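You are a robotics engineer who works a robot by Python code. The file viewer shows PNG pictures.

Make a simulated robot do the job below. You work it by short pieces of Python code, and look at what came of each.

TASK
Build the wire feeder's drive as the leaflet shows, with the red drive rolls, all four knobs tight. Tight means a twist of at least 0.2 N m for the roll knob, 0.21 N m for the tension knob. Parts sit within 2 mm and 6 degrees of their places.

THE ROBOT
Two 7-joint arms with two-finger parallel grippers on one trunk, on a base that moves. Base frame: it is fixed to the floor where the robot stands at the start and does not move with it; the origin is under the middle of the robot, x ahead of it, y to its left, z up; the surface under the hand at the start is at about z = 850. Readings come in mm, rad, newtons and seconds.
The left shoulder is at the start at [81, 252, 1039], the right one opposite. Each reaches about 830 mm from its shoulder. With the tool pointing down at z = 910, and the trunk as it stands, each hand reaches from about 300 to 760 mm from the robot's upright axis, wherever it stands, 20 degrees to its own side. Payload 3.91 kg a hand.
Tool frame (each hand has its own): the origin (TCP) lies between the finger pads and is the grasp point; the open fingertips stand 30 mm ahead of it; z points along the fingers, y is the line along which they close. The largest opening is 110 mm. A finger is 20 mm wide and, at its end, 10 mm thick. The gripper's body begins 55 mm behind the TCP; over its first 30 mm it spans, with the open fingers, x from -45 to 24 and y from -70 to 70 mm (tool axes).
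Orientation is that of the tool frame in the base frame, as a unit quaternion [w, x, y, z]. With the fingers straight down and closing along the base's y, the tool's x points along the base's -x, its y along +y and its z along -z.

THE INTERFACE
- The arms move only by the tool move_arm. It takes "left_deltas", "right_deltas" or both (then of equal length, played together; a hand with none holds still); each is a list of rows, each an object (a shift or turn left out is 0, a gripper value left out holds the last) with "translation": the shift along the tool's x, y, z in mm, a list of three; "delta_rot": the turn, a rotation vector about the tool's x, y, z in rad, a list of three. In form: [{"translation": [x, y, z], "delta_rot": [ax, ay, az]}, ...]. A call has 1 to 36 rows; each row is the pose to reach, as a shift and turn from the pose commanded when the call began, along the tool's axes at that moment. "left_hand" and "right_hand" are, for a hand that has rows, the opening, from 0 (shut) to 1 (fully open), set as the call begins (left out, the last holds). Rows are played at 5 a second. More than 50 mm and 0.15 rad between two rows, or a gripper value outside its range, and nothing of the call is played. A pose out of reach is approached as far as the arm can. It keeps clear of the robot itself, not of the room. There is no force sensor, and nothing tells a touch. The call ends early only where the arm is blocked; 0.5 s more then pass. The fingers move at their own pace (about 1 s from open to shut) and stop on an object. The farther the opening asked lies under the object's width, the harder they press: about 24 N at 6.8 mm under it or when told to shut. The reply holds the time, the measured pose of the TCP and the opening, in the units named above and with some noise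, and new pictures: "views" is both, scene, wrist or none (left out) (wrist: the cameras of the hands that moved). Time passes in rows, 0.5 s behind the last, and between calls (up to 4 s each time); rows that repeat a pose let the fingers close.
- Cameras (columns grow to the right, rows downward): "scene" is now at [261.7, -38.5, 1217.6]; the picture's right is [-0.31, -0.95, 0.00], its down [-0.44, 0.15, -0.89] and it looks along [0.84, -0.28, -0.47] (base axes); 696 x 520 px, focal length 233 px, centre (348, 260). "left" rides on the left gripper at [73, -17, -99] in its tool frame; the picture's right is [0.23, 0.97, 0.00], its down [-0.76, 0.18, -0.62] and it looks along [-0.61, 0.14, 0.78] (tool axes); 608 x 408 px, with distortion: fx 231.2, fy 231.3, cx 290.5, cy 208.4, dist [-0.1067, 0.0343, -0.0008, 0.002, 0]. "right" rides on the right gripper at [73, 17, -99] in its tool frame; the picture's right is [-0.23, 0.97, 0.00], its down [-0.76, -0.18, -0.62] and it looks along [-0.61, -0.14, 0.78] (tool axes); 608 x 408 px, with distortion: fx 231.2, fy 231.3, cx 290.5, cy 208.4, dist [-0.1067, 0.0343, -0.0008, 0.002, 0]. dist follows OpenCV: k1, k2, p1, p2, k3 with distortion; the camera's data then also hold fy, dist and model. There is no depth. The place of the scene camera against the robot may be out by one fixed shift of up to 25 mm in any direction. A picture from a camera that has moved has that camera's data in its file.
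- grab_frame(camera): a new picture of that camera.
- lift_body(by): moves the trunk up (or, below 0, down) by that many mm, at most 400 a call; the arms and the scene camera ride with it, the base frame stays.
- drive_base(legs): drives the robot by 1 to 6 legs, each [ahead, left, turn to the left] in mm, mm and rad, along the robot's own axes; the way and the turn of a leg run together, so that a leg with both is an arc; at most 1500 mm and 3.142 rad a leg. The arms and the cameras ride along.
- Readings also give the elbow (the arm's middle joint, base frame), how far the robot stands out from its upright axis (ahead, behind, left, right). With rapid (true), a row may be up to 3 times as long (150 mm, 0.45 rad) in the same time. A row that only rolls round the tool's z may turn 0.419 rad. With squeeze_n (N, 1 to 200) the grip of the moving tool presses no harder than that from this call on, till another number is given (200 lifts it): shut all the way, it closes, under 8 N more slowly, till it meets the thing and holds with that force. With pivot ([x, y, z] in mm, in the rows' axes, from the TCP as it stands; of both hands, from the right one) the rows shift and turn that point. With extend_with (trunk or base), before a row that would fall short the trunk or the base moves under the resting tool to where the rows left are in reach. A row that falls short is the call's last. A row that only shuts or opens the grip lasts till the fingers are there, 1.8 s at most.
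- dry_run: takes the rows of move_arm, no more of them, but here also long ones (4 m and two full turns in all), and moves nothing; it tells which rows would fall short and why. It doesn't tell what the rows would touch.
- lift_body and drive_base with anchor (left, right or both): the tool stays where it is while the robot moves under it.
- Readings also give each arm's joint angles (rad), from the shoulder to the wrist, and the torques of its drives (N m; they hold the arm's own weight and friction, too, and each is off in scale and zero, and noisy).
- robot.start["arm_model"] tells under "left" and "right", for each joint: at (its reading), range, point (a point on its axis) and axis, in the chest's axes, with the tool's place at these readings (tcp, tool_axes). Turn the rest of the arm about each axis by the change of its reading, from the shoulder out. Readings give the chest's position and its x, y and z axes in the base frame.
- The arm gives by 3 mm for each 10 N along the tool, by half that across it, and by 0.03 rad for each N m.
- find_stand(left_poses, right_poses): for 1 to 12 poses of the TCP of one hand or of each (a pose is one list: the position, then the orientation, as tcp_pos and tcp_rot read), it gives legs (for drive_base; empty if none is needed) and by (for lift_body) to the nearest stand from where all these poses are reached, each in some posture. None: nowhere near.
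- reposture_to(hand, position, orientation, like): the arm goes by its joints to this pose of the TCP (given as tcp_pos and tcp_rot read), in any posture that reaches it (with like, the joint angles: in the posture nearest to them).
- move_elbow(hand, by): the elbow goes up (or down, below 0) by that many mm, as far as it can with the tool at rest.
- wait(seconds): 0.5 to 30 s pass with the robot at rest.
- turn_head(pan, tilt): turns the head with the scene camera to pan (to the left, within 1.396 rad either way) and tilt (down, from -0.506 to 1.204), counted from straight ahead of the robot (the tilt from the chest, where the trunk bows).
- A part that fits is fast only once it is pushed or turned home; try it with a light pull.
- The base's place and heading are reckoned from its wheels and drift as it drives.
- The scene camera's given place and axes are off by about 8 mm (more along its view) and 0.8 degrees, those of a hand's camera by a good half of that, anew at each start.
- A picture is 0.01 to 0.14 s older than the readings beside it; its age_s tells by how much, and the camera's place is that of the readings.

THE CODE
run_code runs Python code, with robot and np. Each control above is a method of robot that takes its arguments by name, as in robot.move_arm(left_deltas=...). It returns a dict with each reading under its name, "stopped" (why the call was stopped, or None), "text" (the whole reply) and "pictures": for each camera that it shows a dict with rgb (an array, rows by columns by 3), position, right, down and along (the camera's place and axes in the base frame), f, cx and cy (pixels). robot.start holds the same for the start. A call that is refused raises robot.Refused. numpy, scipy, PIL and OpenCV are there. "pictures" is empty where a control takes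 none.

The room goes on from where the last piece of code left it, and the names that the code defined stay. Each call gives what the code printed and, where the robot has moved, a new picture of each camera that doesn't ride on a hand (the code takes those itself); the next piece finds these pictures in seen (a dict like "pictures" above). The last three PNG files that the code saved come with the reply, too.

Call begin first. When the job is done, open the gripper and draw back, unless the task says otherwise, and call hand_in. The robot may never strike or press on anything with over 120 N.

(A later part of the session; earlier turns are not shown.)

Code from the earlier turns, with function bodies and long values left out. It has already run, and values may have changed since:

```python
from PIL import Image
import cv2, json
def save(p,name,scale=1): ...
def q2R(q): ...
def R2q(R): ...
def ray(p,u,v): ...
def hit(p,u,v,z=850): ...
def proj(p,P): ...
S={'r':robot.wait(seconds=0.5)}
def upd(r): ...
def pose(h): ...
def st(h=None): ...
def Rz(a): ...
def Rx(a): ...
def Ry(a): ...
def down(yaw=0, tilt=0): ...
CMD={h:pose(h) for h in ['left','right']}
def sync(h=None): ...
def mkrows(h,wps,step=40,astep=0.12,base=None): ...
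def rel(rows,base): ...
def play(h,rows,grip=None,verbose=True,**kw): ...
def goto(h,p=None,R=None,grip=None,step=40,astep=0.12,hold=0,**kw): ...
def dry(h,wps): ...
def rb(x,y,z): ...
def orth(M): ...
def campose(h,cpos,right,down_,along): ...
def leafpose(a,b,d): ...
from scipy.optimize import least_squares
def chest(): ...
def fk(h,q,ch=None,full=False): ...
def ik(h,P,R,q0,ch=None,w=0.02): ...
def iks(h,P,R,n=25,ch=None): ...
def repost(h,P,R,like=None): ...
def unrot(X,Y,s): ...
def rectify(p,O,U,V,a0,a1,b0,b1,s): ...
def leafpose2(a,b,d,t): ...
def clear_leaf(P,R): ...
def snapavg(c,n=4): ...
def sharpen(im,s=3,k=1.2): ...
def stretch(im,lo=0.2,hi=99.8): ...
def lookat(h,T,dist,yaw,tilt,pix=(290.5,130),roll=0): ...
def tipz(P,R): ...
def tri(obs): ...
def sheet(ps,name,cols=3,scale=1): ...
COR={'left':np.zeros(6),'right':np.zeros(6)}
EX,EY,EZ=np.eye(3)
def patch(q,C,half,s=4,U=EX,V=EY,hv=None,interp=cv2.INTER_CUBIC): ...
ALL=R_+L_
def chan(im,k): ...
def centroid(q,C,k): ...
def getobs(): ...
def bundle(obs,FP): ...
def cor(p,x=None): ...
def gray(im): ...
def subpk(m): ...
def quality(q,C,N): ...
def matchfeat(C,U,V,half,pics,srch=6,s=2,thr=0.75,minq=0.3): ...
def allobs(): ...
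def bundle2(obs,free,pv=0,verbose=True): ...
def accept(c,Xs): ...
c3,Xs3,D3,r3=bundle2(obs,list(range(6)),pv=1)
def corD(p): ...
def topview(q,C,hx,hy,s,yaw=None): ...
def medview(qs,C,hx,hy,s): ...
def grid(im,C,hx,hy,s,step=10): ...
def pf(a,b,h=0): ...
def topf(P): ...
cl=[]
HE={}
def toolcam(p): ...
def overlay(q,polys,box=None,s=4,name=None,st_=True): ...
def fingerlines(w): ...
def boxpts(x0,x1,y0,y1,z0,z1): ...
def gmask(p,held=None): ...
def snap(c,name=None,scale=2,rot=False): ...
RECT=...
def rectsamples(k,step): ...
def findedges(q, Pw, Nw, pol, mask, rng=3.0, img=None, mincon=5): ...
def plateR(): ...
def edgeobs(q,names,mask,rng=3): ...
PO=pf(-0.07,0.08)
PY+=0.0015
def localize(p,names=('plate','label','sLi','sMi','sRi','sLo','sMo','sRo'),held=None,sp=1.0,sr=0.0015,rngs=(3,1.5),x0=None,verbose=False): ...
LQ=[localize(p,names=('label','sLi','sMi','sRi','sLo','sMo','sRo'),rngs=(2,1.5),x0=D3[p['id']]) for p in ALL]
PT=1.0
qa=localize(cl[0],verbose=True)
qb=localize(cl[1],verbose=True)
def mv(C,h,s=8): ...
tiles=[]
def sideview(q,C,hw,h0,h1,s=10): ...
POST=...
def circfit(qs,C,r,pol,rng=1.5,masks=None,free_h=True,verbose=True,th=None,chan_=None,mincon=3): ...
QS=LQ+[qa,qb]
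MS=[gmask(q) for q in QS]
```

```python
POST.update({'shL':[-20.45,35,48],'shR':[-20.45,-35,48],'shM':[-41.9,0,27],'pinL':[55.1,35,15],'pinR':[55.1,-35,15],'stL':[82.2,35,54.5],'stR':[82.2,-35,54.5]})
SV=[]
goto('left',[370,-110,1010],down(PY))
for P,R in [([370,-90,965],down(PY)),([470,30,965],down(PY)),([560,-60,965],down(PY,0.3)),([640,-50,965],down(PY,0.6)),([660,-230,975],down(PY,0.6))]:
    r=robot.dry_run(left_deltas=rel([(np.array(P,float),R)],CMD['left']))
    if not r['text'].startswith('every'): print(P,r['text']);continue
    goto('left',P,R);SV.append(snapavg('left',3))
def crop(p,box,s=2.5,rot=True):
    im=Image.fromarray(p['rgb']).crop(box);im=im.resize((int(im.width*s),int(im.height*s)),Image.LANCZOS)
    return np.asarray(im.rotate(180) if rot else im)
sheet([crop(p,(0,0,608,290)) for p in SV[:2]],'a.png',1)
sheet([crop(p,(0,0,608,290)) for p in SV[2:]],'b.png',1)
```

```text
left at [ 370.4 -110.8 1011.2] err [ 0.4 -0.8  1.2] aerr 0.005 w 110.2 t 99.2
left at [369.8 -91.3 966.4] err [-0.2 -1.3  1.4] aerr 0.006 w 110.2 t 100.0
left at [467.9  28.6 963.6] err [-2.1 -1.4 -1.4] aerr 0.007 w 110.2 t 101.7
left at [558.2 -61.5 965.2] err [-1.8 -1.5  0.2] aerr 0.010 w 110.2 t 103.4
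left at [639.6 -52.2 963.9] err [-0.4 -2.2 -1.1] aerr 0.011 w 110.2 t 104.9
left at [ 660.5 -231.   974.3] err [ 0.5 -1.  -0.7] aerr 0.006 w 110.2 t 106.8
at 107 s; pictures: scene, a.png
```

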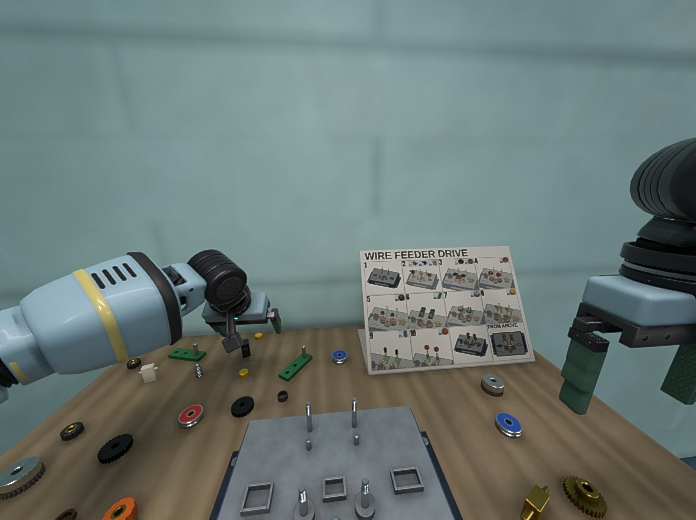

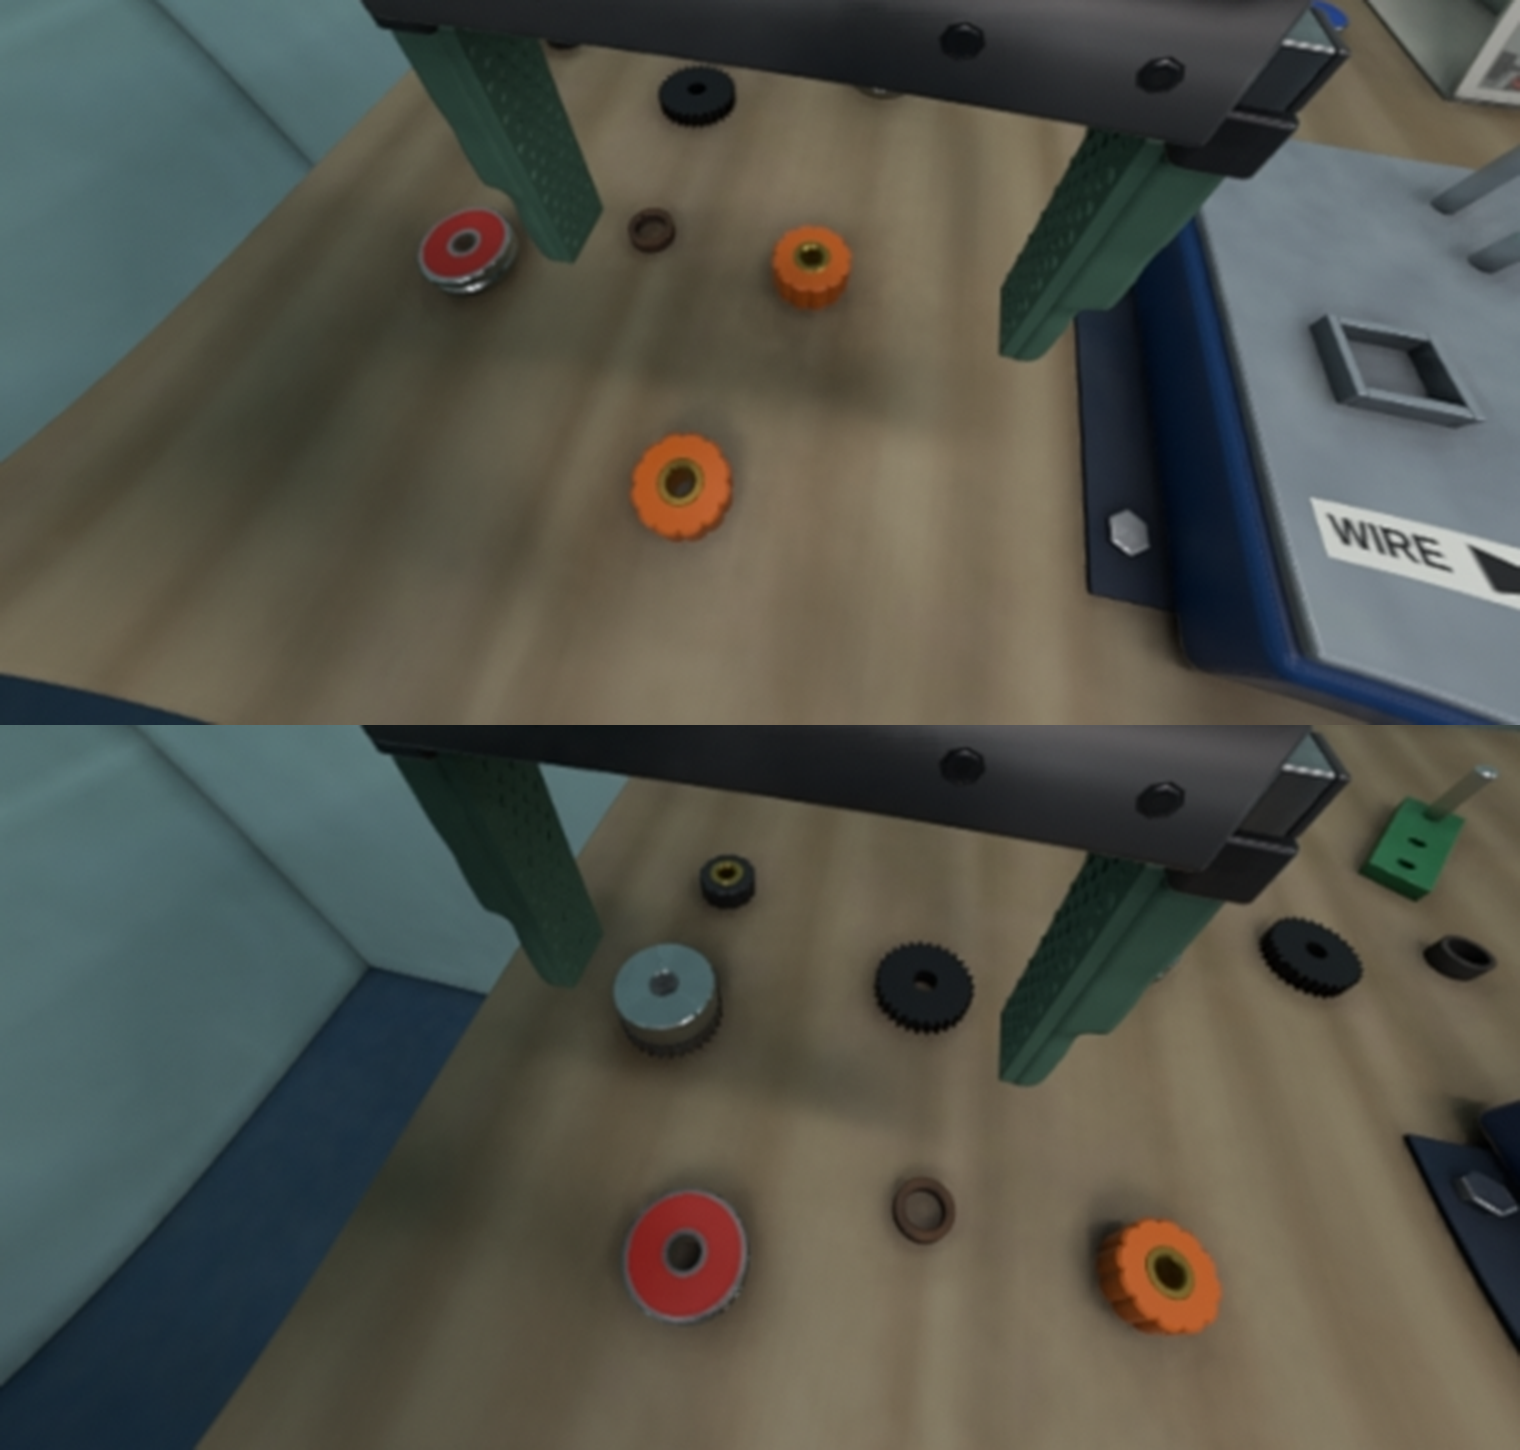

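View /workdir/runs/start0/b.png

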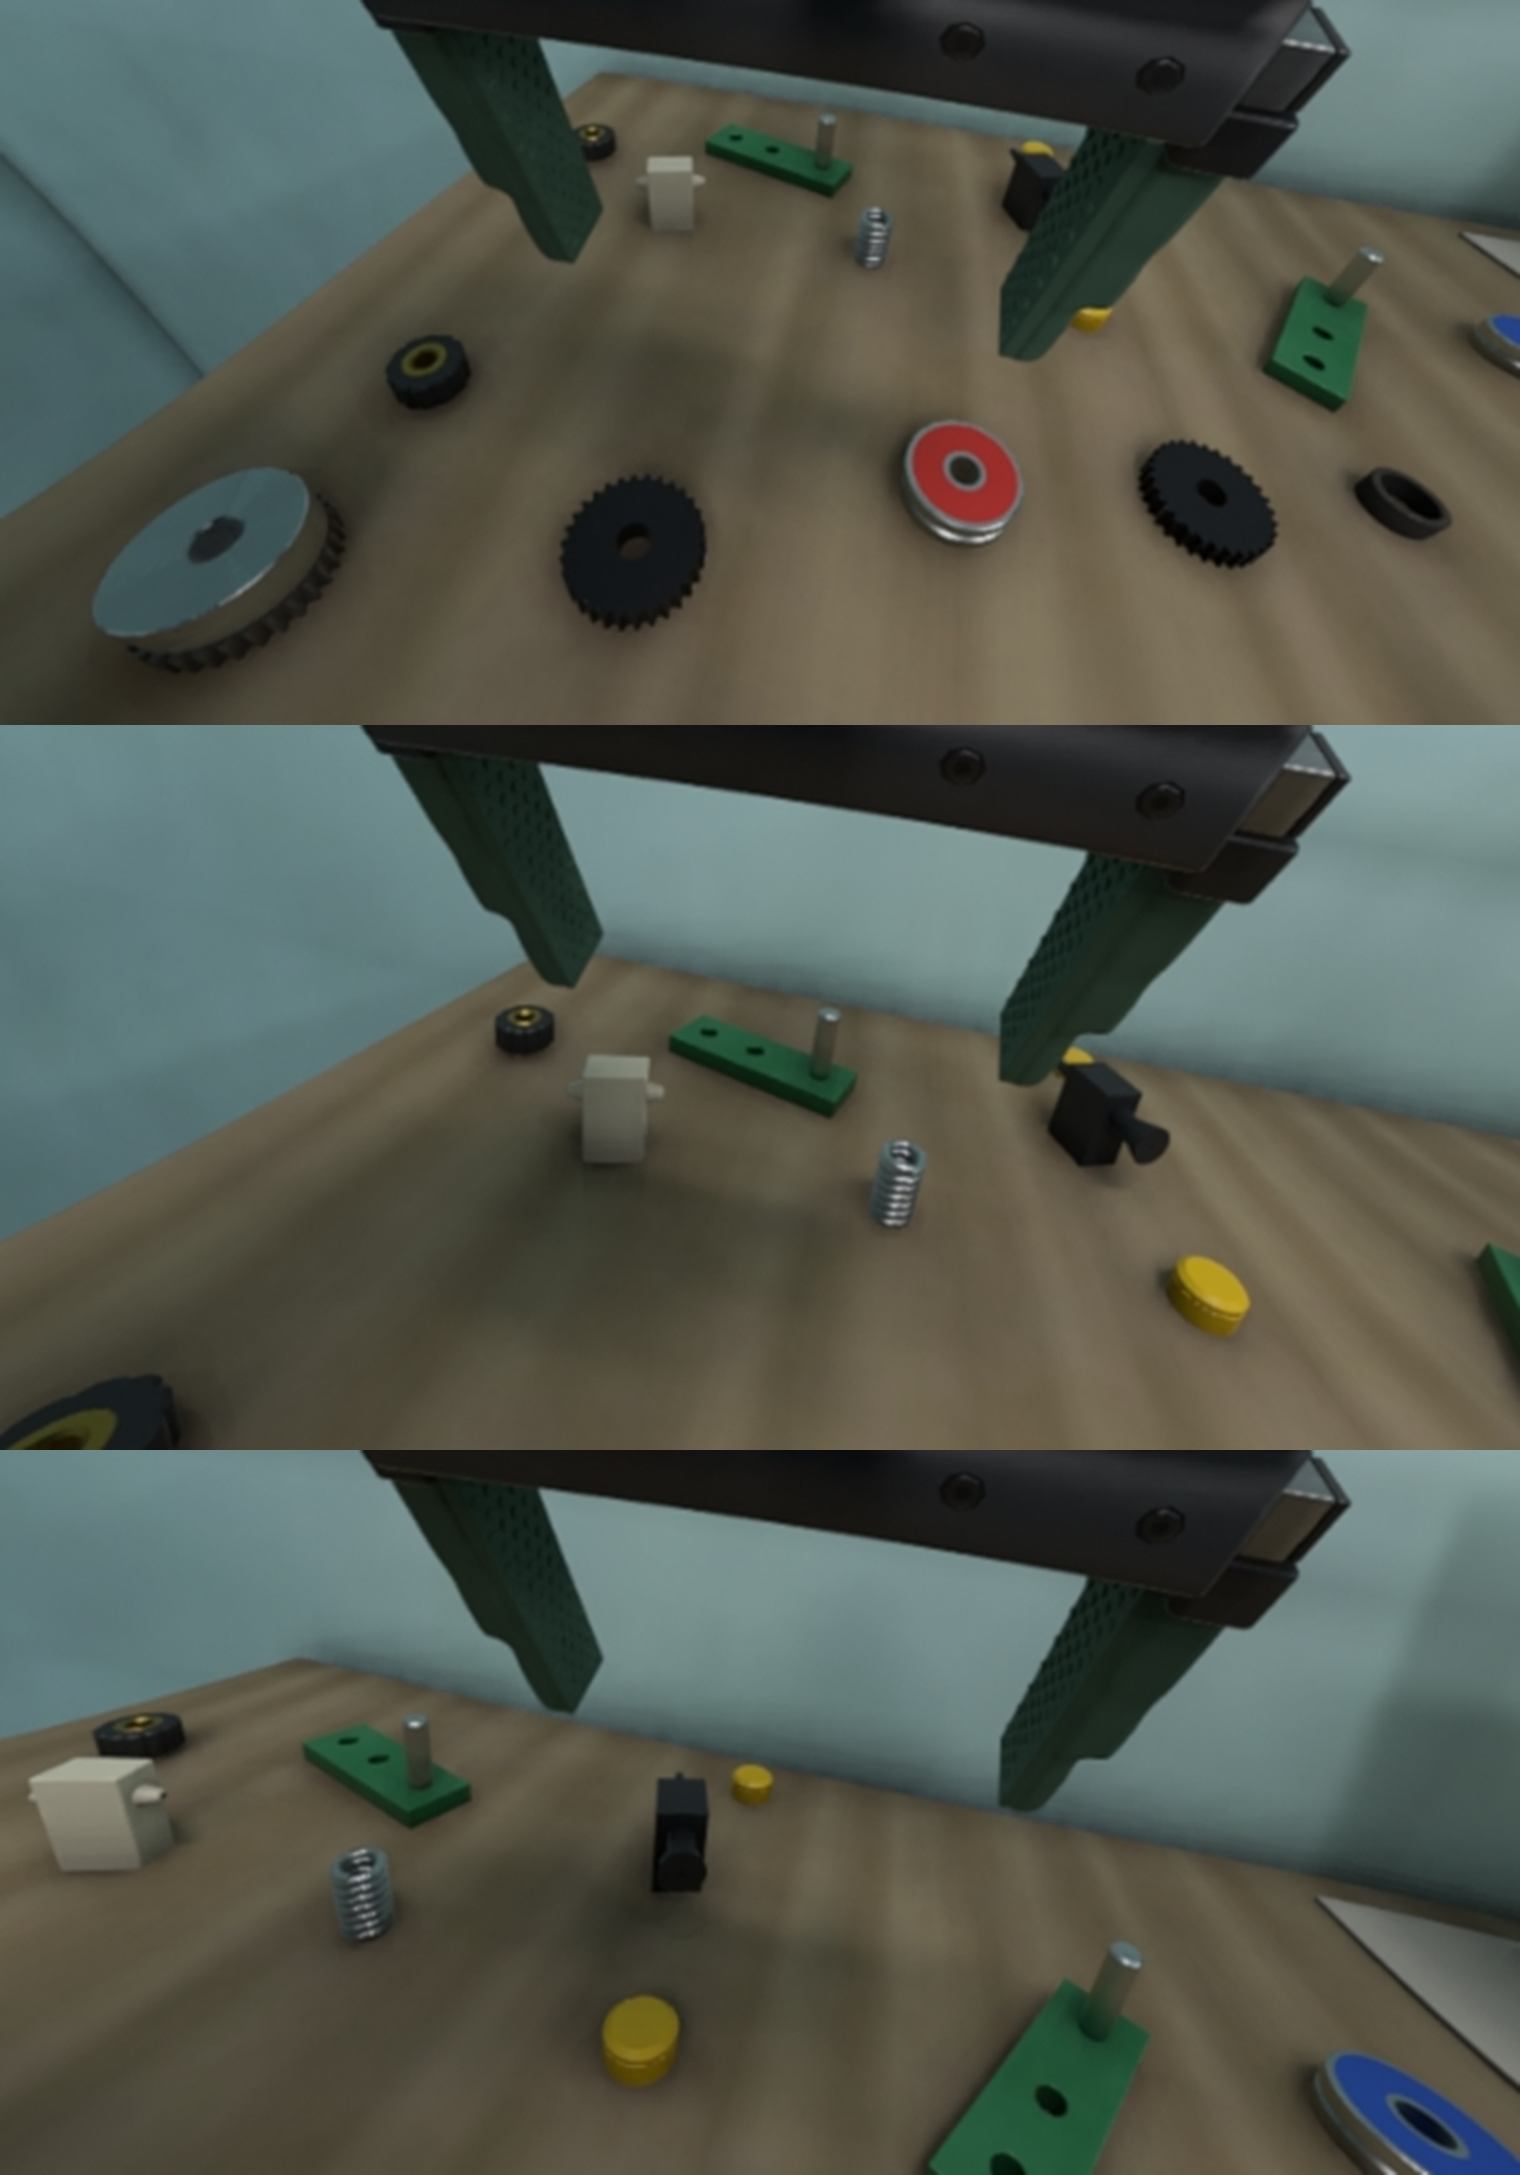

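```python
def sv(i,X,Y):
    off={0:0,1:725,2:0,3:725,4:1450}[i]
    return (cor(SV[i]),608-X/2.5-.5,290-(Y-off)/2.5-.5)
pts={'knobO1':[sv(0,812,256),sv(1,1171,1273)],'red2':[sv(0,464,242),sv(1,685,1252)],'gear1':[sv(0,696,89),sv(1,925,980),sv(2,633,540)],
'press1':[sv(1,663,983),sv(2,215,540)],'knobB1':[sv(1,726,872),sv(2,425,359)],'gear2':[sv(1,1316,950),sv(2,1212,492)],
'knobB2':[sv(2,592,131),sv(3,525,1015),sv(4,141,1723)],'spring1':[sv(2,875,215),sv(3,903,1155),sv(4,361,1865)],
'cap1':[sv(3,1213,1285),sv(4,641,2025)],'cap2':[sv(2,1036,148),sv(4,753,1777)],
'arm1pin':[sv(2,828,120),sv(3,829,1014),sv(4,415,1721)],'arm1h1':[sv(2,772,150),sv(3,755,1051),sv(4,378,1759)],'arm1h2':[sv(2,735,138),sv(3,709,1032),sv(4,348,1741)],
'arm2pin':[sv(1,1486,773),sv(2,1371,256),sv(4,1126,1955)],'arm2h1':[sv(1,1417,842),sv(2,1323,333),sv(4,1051,2100)],'arm2h2':[sv(1,1405,863),sv(2,1314,362)],
'creamTL':[sv(3,584,1075),sv(4,31,1779)],'creamTR':[sv(3,648,1077),sv(4,119,1777)],'creamBL':[sv(2,650,228),sv(3,583,1161),sv(4,60,1868)],'creamBR':[sv(2,693,229),sv(3,643,1162),sv(4,140,1868)],
'blackBL':[sv(3,1085,1164),sv(4,653,1890)],'blackBR':[sv(3,1118,1162),sv(4,702,1890)],'blackTfarL':[sv(3,1066,1066),sv(4,657,1780)]}
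X={}
for k in pts:
    X[k],e=tri(pts[k]);print(k,X[k],e)
```

```text
knobO1 [420.53 -96.06 868.98] [0.2, 0.2]
red2 [416.57  54.93 863.49] [0.08, 0.08]
gear1 [529.8  -25.6  858.61] [0.12, 0.12, 0.14]
press1 [509.01  80.6  872.38] [0.21, 0.21]
knobB1 [579.73  67.7  863.72] [0.18, 0.18]
gear2 [ 565.17 -221.37  856.06] [0.18, 0.18]
knobB2 [758.13  68.9  864.99] [0.33, 0.52, 0.23]
spring1 [ 685.13 -100.97  875.  ] [1.0, 0.96, 0.12]
cap1 [ 657.04 -204.86  860.02] [1.1, 1.1]
cap2 [ 808.43 -220.69  859.49] [0.35, 0.35]
arm1pin [754.73 -73.7  890.7 ] [0.72, 0.44, 0.85]
arm1h1 [768.69 -41.97 858.79] [0.24, 0.57, 0.78]
arm1h2 [779.99 -16.93 858.7 ] [0.5, 0.13, 0.62]
arm2pin [ 678.43 -349.31  888.52] [0.58, 0.52, 1.08]
arm2h1 [ 652.47 -324.61  857.51] [0.35, 0.51, 0.54]
arm2h2 [ 633.74 -307.57  856.33] [0.46, 0.46]
creamTL [687.59  12.43 886.41] [0.6, 0.6]
creamTR [692.48  -8.89 886.84] [0.95, 0.95]
creamBL [687.05  12.53 850.55] [0.87, 1.45, 0.63]
creamBR [691.31  -9.   850.14] [0.36, 0.87, 0.52]
blackBL [ 721.69 -191.42  852.38] [0.45, 0.45]
blackBR [ 727.31 -209.93  851.19] [0.45, 0.45]
blackTfarL [ 749.27 -183.93  884.37] [0.96, 0.96]
at 107 s; pictures: none, as the robot has not moved
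```

```python
goto('left',[450,-130,1040],down(PY))
def ps(P,R): return [float(x) for x in P]+R2q(R)
far={'cap2':[808,-221],'knobB2':[758,69],'arm1':[768,-42],'cream':[697,3],'black':[737,-197],'spring1':[685,-101],'cap1':[657,-205],'arm2':[652,-324]}
for k,v in far.items():
    r=robot.find_stand(left_poses=[ps(v+[885],down(PY)),ps(v+[960],down(PY))]);print(k,r['text'].replace('\n',' | '))
r=robot.find_stand(left_poses=[ps(v+[885],down(PY)) for v in far.values()]+[ps(pf(-40,-35,50),down(PY))]);print(r['text'])
r=upd(robot.turn_head(pan=0.0,tilt=0.75))
```

```text
left at [ 453.2 -132.1 1039.8] err [ 3.2 -2.1 -0.2] aerr 0.004 w 110.2 t 109.1
cap2 legs: [[225.0, 0.0, 0.0], [0.0, 0.0, -0.262]] | by: 100.0
knobB2 legs: [[225.0, 150.0, 0.0]] | by: 0.0
arm1 legs: [[225.0, 0.0, 0.0], [0.0, 0.0, -0.262]] | by: 100.0
cream legs: [[225.0, 0.0, 0.0]] | by: 0.0
black legs: [[150.0, 0.0, 0.0], [0.0, 0.0, -0.524]] | by: 0.0
spring1 legs: [[225.0, 0.0, 0.0]] | by: 0.0
cap1 legs: [[225.0, 0.0, 0.0]] | by: 0.0
arm2 legs: [[225.0, 0.0, 0.0]] | by: 0.0
legs: [[150.0, 75.0, 0.0], [0.0, 0.0, -0.524]]
by: 0.0
at 110 s; pictures: scene
```

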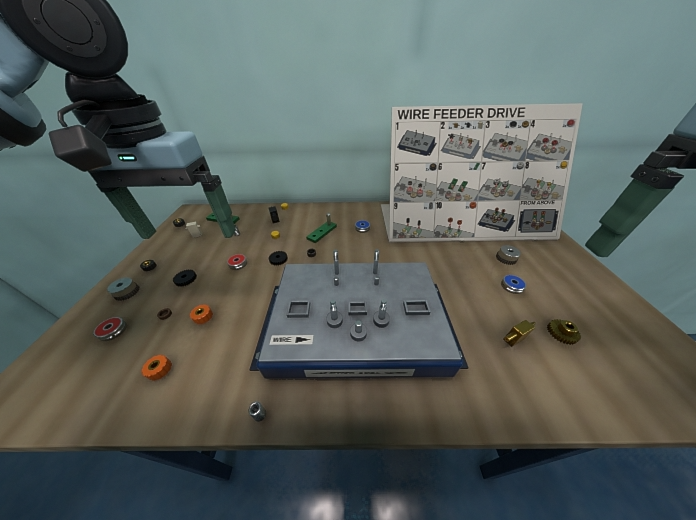

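```python
ZT=850.3
LPARK=(rb(450,260,1060),down(PY))
goto('left',*LPARK)
SR=[]
goto('right',[290,-650,1000],down(PY))
for P,R in [([290,-660,965],down(PY)),([300,-650,965],down(PY+1.2)),([420,-710,975],down(PY))]:
    r=robot.dry_run(right_deltas=rel([(np.array(P,float),R)],CMD['right']))
    if not r['text'].startswith('every'): print(P,r['text']);continue
    goto('right',P,R);SR.append(snapavg('right',3));st('right')
sheet([crop(p,(0,0,608,290),2.5,False) for p in SR],'a.png',1)
```

```text
left at [ 371.9 -116.2 1061.4] err [-0.03 -1.98  1.4 ] aerr 0.005 w 110.2 t 111.4
right at [ 288.2 -648.  1002.1] err [-1.8  2.   2.1] aerr 0.002 w 109.9 t 112.4
right at [ 290.8 -659.6  965.3] err [0.8 0.4 0.3] aerr 0.002 w 109.9 t 113.0
right [290.5, -659.3, 965.5] [0.0, 0.071, 0.997, 0.001] w 109.9 q [2.487, 1.065, -1.635, 2.032, 1.822, -1.703, 0.97] elb [62.7, -863.7, 1106.3]
t 113.5 base [-111.3, -305.6, -0.147] stopped None
right at [ 299.3 -651.5  964.8] err [-0.7 -1.5 -0.2] aerr 0.004 w 109.9 t 115.9
right [299.4, -651.4, 964.9] [0.001, -0.506, 0.863, 0.001] w 109.9 q [2.398, 1.028, -1.553, 2.007, 1.791, -1.724, -0.211] elb [78.4, -857.9, 1101.0]
t 116.4 base [-111.3, -305.5, -0.147] stopped None
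right at [ 419.  -710.9  974.4] err [-1.  -0.9 -0.6] aerr 0.007 w 109.9 t 118.7
right [418.6, -710.7, 974.4] [-0.001, 0.069, 0.998, 0.002] w 109.9 q [2.419, 0.817, -1.644, 1.419, 1.74, -1.723, 0.599] elb [132.9, -820.4, 1111.7]
t 119.2 base [-111.3, -305.5, -0.147] stopped None
at 119 s; pictures: scene
```

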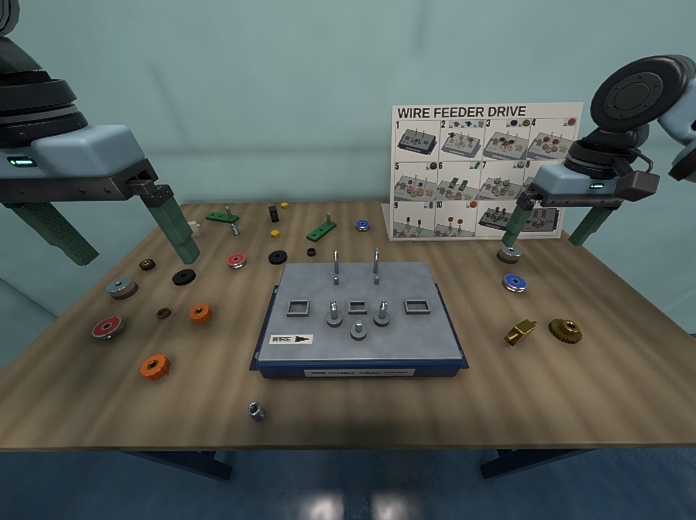

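View /workdir/runs/start0/a.png

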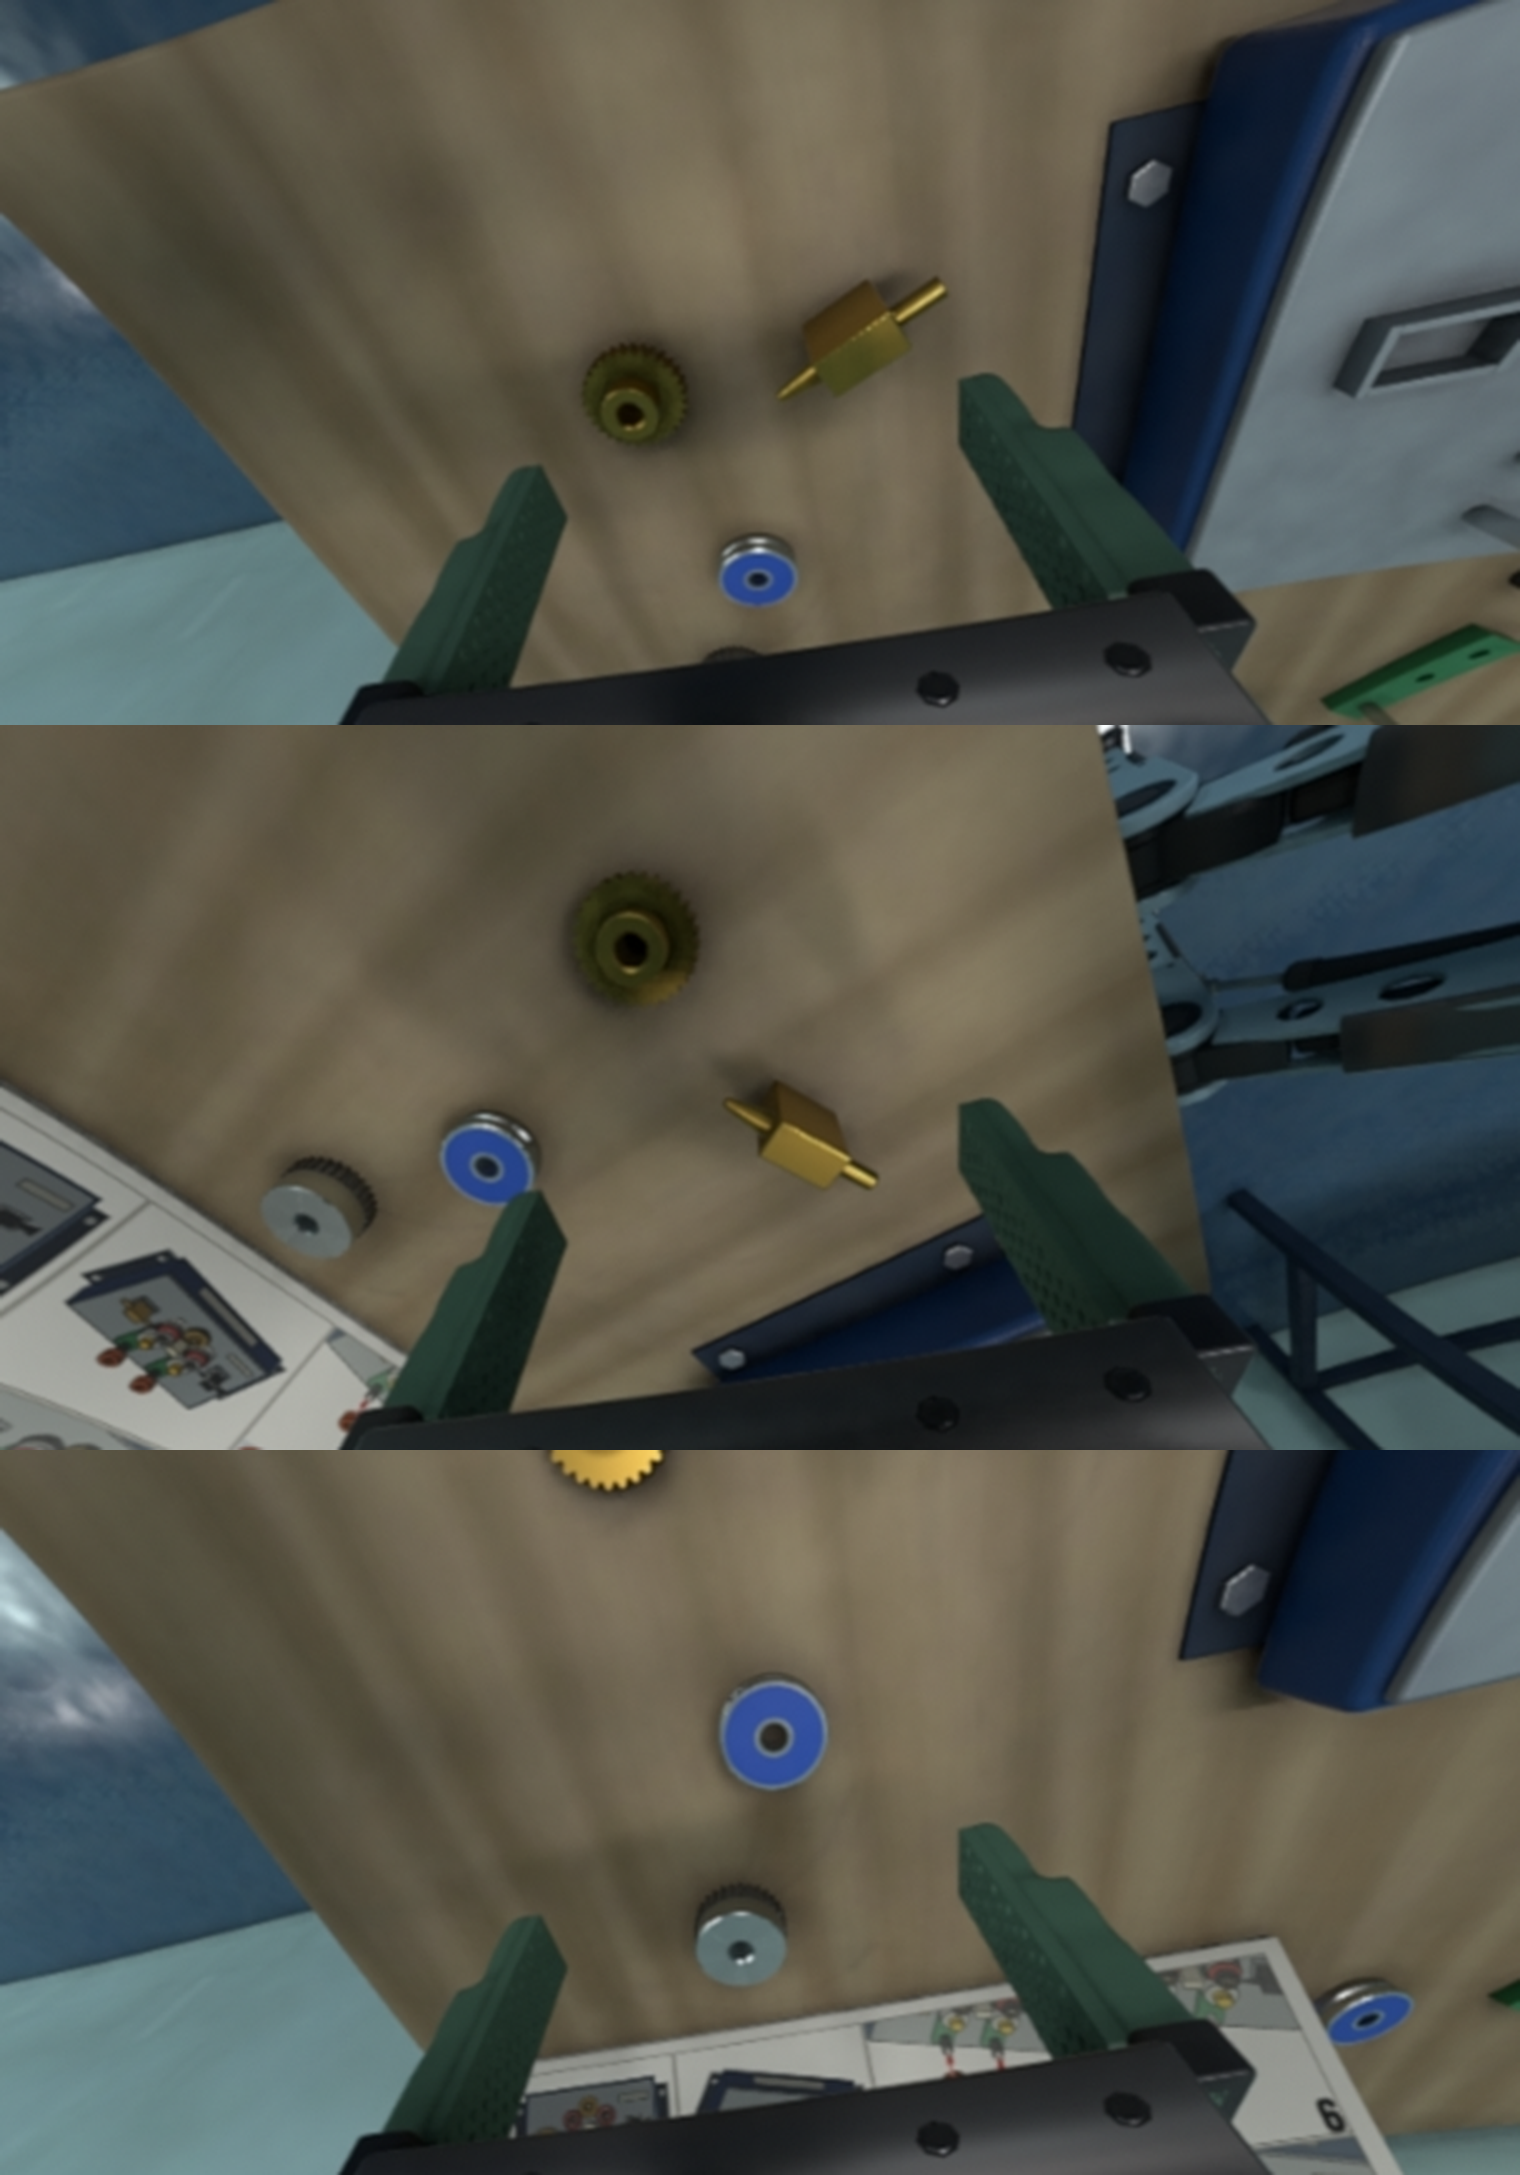

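```python
def sr(i,X,Y): return (cor(SR[i]),X/2.5-.5,(Y-725*i)/2.5-.5)
pts={'c1':[sr(0,817,366),sr(1,779,1121)],'c2':[sr(0,891,317),sr(1,850,1158)],'c3':[sr(0,911,347),sr(1,828,1192)],'c4':[sr(0,836,396),sr(1,759,1152)],
'nose':[sr(0,781,396),sr(1,727,1103)],'tail':[sr(0,943,287),sr(1,875,1183)],'pinion':[sr(0,630,414),sr(1,631,949)],'press2':[sr(1,306,1223),sr(2,741,1951)]}
for k in pts:
    X[k],e=tri(pts[k]);print(k,X[k],e)
cb=np.mean([X[k] for k in('c1','c2','c3','c4')],0);d=X['nose']-X['tail'];print(cb,np.arctan2(d[1],d[0]))
def boxlines(C,R,L,W,H):
    # C: top centre, R: columns long axis, cross axis, up
    c=[C+R@np.array([x*L/2,y*W/2,0]) for x,y in[(1,1),(1,-1),(-1,-1),(-1,1)]];b=[p-R[:,2]*H for p in c]
    return [np.array(c+c[:1]),np.array(b+b[:1])]+[np.array([p,q]) for p,q in zip(c,b)]
def around(q,C,h): 
    u,v=proj(q,C)[0];return (u-h,v-h,u+h,v+h)
yb=np.arctan2(d[1],d[0]);cb[2]=ZT+36
sheet([overlay(cor(p),boxlines(cb,Rz(yb),30,16,36),around(cor(p),cb-[0,0,15],45),8) for p in SR[:2]],'a.png',2)
```

```text
c1 [ 295.71 -634.72  885.14] [1.2, 1.2]
c2 [ 285.39 -608.61  889.91] [1.69, 1.69]
c3 [ 297.88 -604.26  891.73] [0.31, 0.31]
c4 [ 307.55 -631.53  887.96] [0.91, 0.91]
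nose [ 305.94 -649.9   878.51] [0.54, 0.54]
tail [ 285.43 -589.56  882.58] [0.86, 0.86]
pinion [ 295.02 -706.66  872.02] [0.92, 0.92]
press2 [ 484.31 -735.36  870.9 ] [0.24, 0.24]
[ 296.63 -619.78  888.68] -1.2432740431278546
at 119 s; pictures: a.png
```

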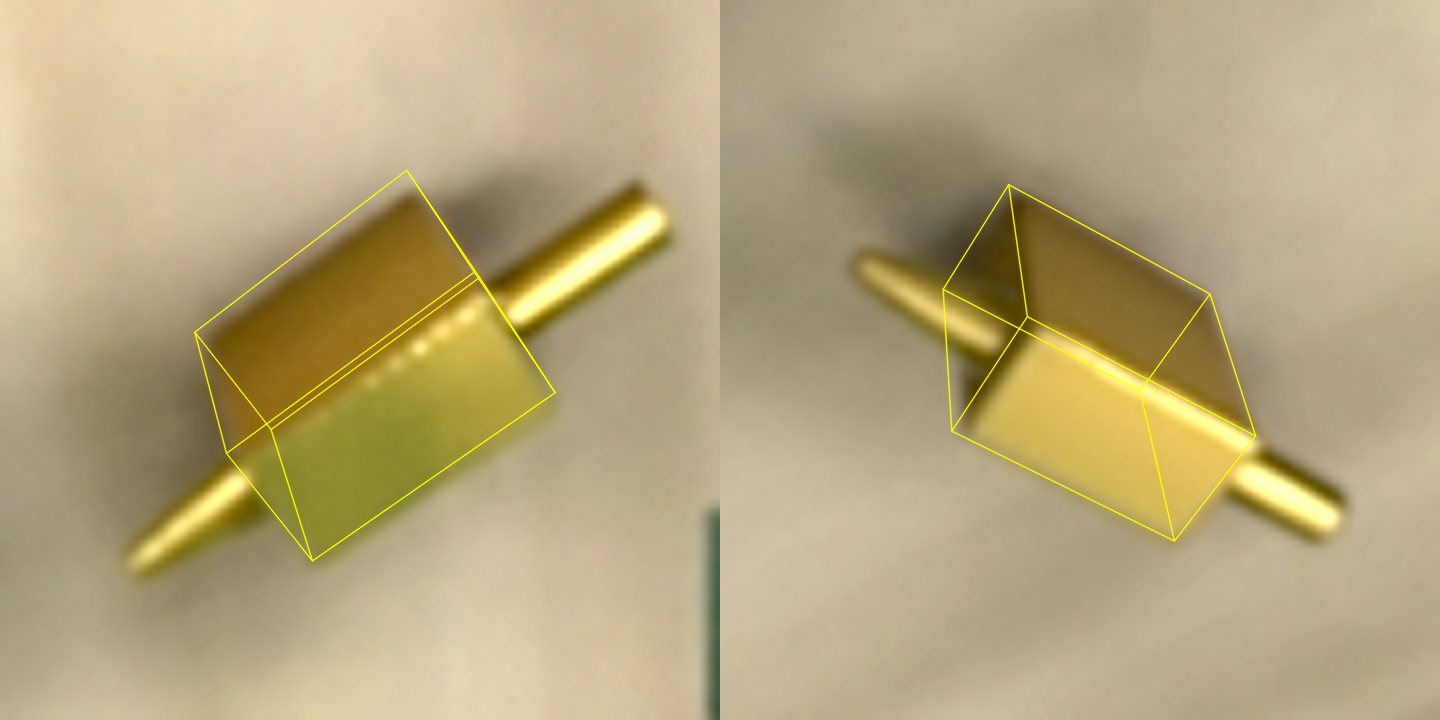

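```python
def est(p):
    # camera with the position averaged over the two independent readings
    q=cor(p);Rq=np.array([q['right'],q['down'],q['along']]).T;Rt=Rq@HE[p['cam']][1].T
    P=0.5*(q['position']-Rt@HE[p['cam']][0])+0.5*p['tcp'][0]
    q['position']=P+Rt@HE[p['cam']][0];q['T']=(P,Rt);return q
def look(h,n=2):
    return est(snapavg(h,n))
def op(w): return float(np.clip(w/110.,0,1))
cb=np.array([296.8,-620.0,ZT+36]);yb=-1.25
goto('right',[297,-620,975],down(yb),grip=op(40))
goto('right',[297,-620,928],down(yb),step=25)
q=look('right');st('right')
overlay(q,boxlines(cb,Rz(yb),30,16,36),around(q,cb,70),7,'a.png');
```

```text
right at [ 296.6 -619.4  973.8] err [-0.4  0.6 -1.2] aerr 0.004 w 40.6 t 121.7
right at [ 297.8 -619.3  928.3] err [0.8 0.7 0.3] aerr 0.005 w 40.6 t 122.5
right [297.6, -619.0, 928.8] [0.002, 0.584, 0.812, -0.001] w 40.6 q [2.45, 0.97, -1.726, 2.072, 1.763, -1.578, 2.183] elb [90.6, -848.1, 1110.7]
t 123.1 base [-111.3, -305.5, -0.147] stopped None
at 123 s; pictures: scene, a.png
```

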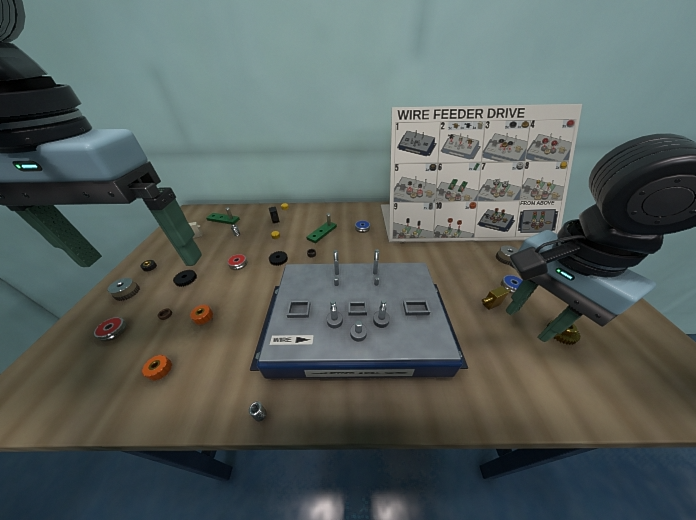

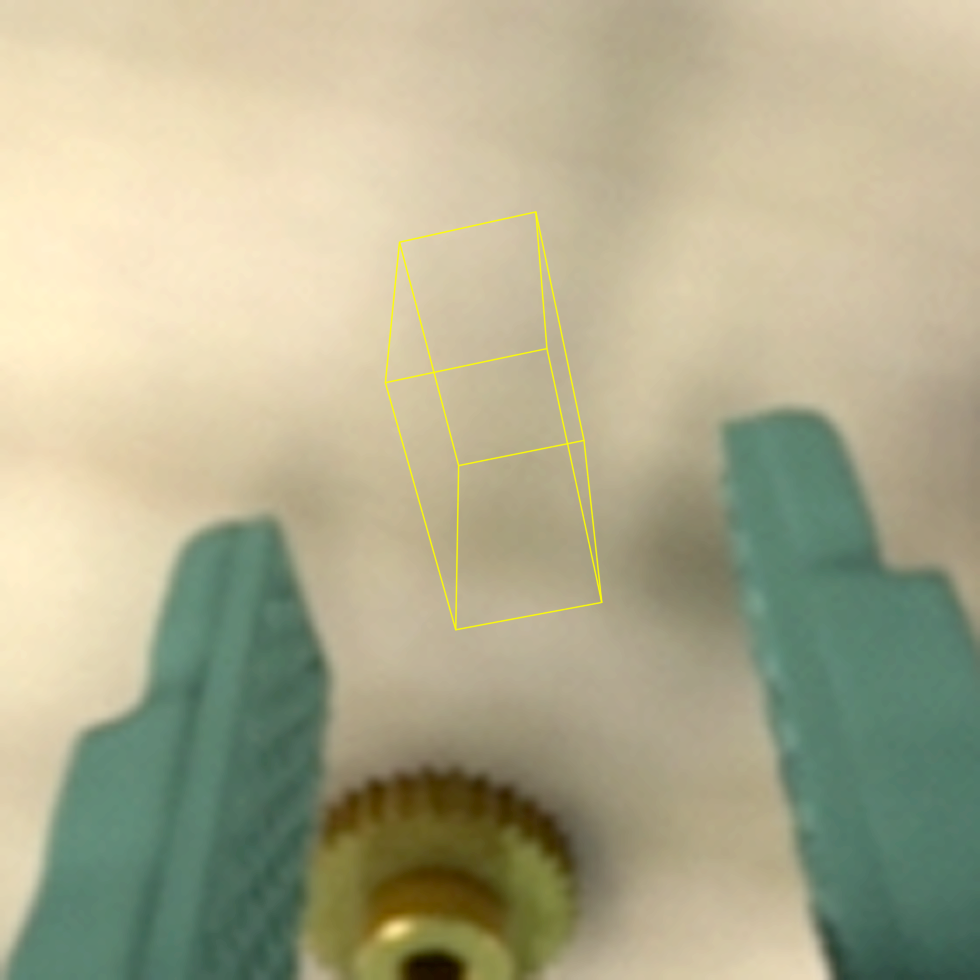

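```python
save(q,'a.png',2.5)
p=snap('scene');Image.fromarray(p['rgb']).crop((440,220,660,370)).resize((1320,900),Image.LANCZOS).save('b.png')
print(S['r']['text'])
```

```text
time: 123.1
left_tcp_pos: [372.9, -114.6, 1060.6]
left_tcp_rot: [0.001, 0.07, 0.998, 0.0]
left_gripper_width: 110.2
left_joint angles: [2.627, 0.909, -1.559, 1.895, 1.986, -1.84, 1.052]
left_joint torques: [13.96, -2.78, 6.32, -2.94, -0.07, -0.07, 0.08]
left_elbow: [241.8, 149.8, 1157.7]
right_tcp_pos: [297.6, -619.0, 928.8]
right_tcp_rot: [0.002, 0.584, 0.812, -0.001]
right_gripper_width: 40.6
right_joint angles: [2.45, 0.97, -1.726, 2.072, 1.763, -1.578, 2.183]
right_joint torques: [12.31, -1.55, 10.93, -1.78, 0.12, -0.02, -0.15]
right_elbow: [90.6, -848.1, 1110.7]
trunk travel left (down, up): [-311.0, 204.0]
robot x, y, heading: [-111.3, -305.5, -0.147]
stands out: [513.0, 314.0, 563.0, 578.0]
chest position: [-51.2, -312.6, 1061.7]
chest axes: [[0.8305, -0.1244, -0.543], [0.1482, 0.989, 0.0], [0.537, -0.0804, 0.8398]]
head pan, tilt: [-0.002, 0.75]
at 123 s; pictures: a.png, b.png
```

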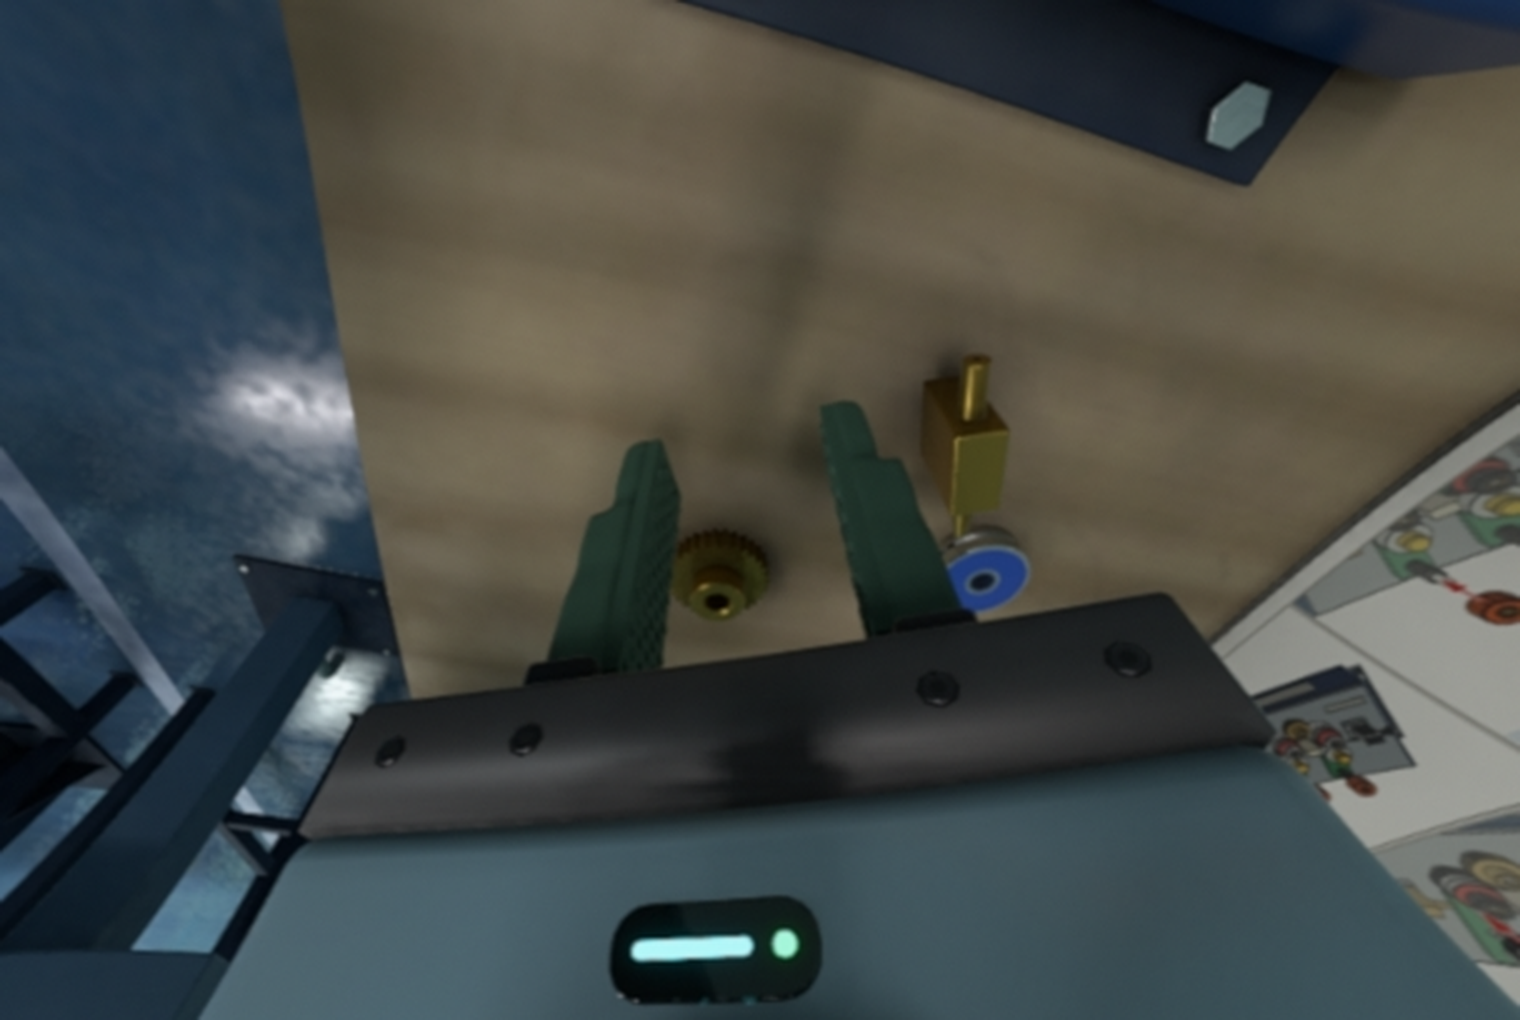

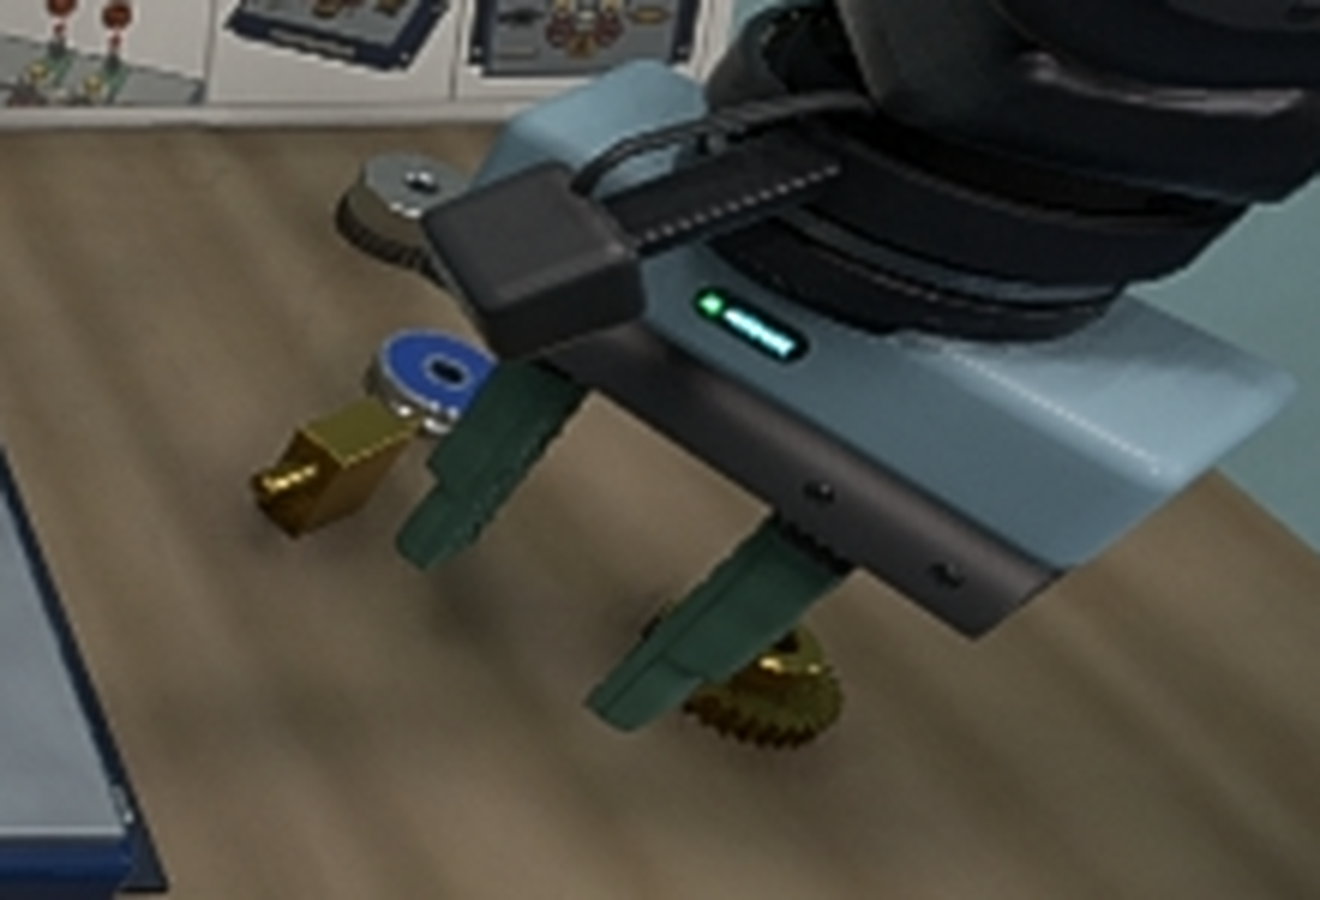

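```python
cs=[hit(q,X_/2.5-.5,Y_/2.5-.5,ZT+36) for X_,Y_ in[(956,434),(1007,429),(1002,509),(953,515)]]
cb=np.mean(cs,0);d=(cs[2]+cs[3]-cs[0]-cs[1])/2;yb=np.arctan2(d[1],d[0]);print(cb,yb,np.linalg.norm(d),np.linalg.norm(cs[1]-cs[0]))
print('blue2 now',hit(q,982/2.5-.5,581/2.5-.5,863.3),'pinion',hit(q,718/2.5-.5,600/2.5-.5,872))
goto('right',[297,-620,945],step=25)
goto('right',[cb[0],cb[1],945],down(yb))
goto('right',[cb[0],cb[1],928],down(yb),step=25)
q=look('right');st('right')
overlay(q,boxlines(cb,Rz(yb),30,16,36),around(q,cb,70),7,'a.png');
```

```text
[ 370.65 -626.78  886.3 ] -1.2514438425381924 30.2342211802601 14.801467926317649
blue2 now [ 404.93 -692.62  863.3 ] pinion [ 297.02 -704.61  872.  ]
right at [ 298.5 -619.9  944.7] err [ 1.5  0.1 -0.3] aerr 0.009 w 40.6 t 123.7
right at [ 370.8 -627.3  943. ] err [ 0.15 -0.52 -2.  ] aerr 0.005 w 40.6 t 124.6
right at [ 371.4 -628.1  927.9] err [ 0.75 -1.32 -0.1 ] aerr 0.005 w 40.6 t 125.2
right [371.3, -628.4, 928.3] [0.002, 0.587, 0.81, -0.001] w 40.6 q [2.402, 0.829, -1.723, 1.77, 1.745, -1.578, 2.033] elb [129.6, -822.8, 1114.8]
t 125.7 base [-111.3, -305.6, -0.147] stopped None
at 126 s; pictures: scene, a.png
```

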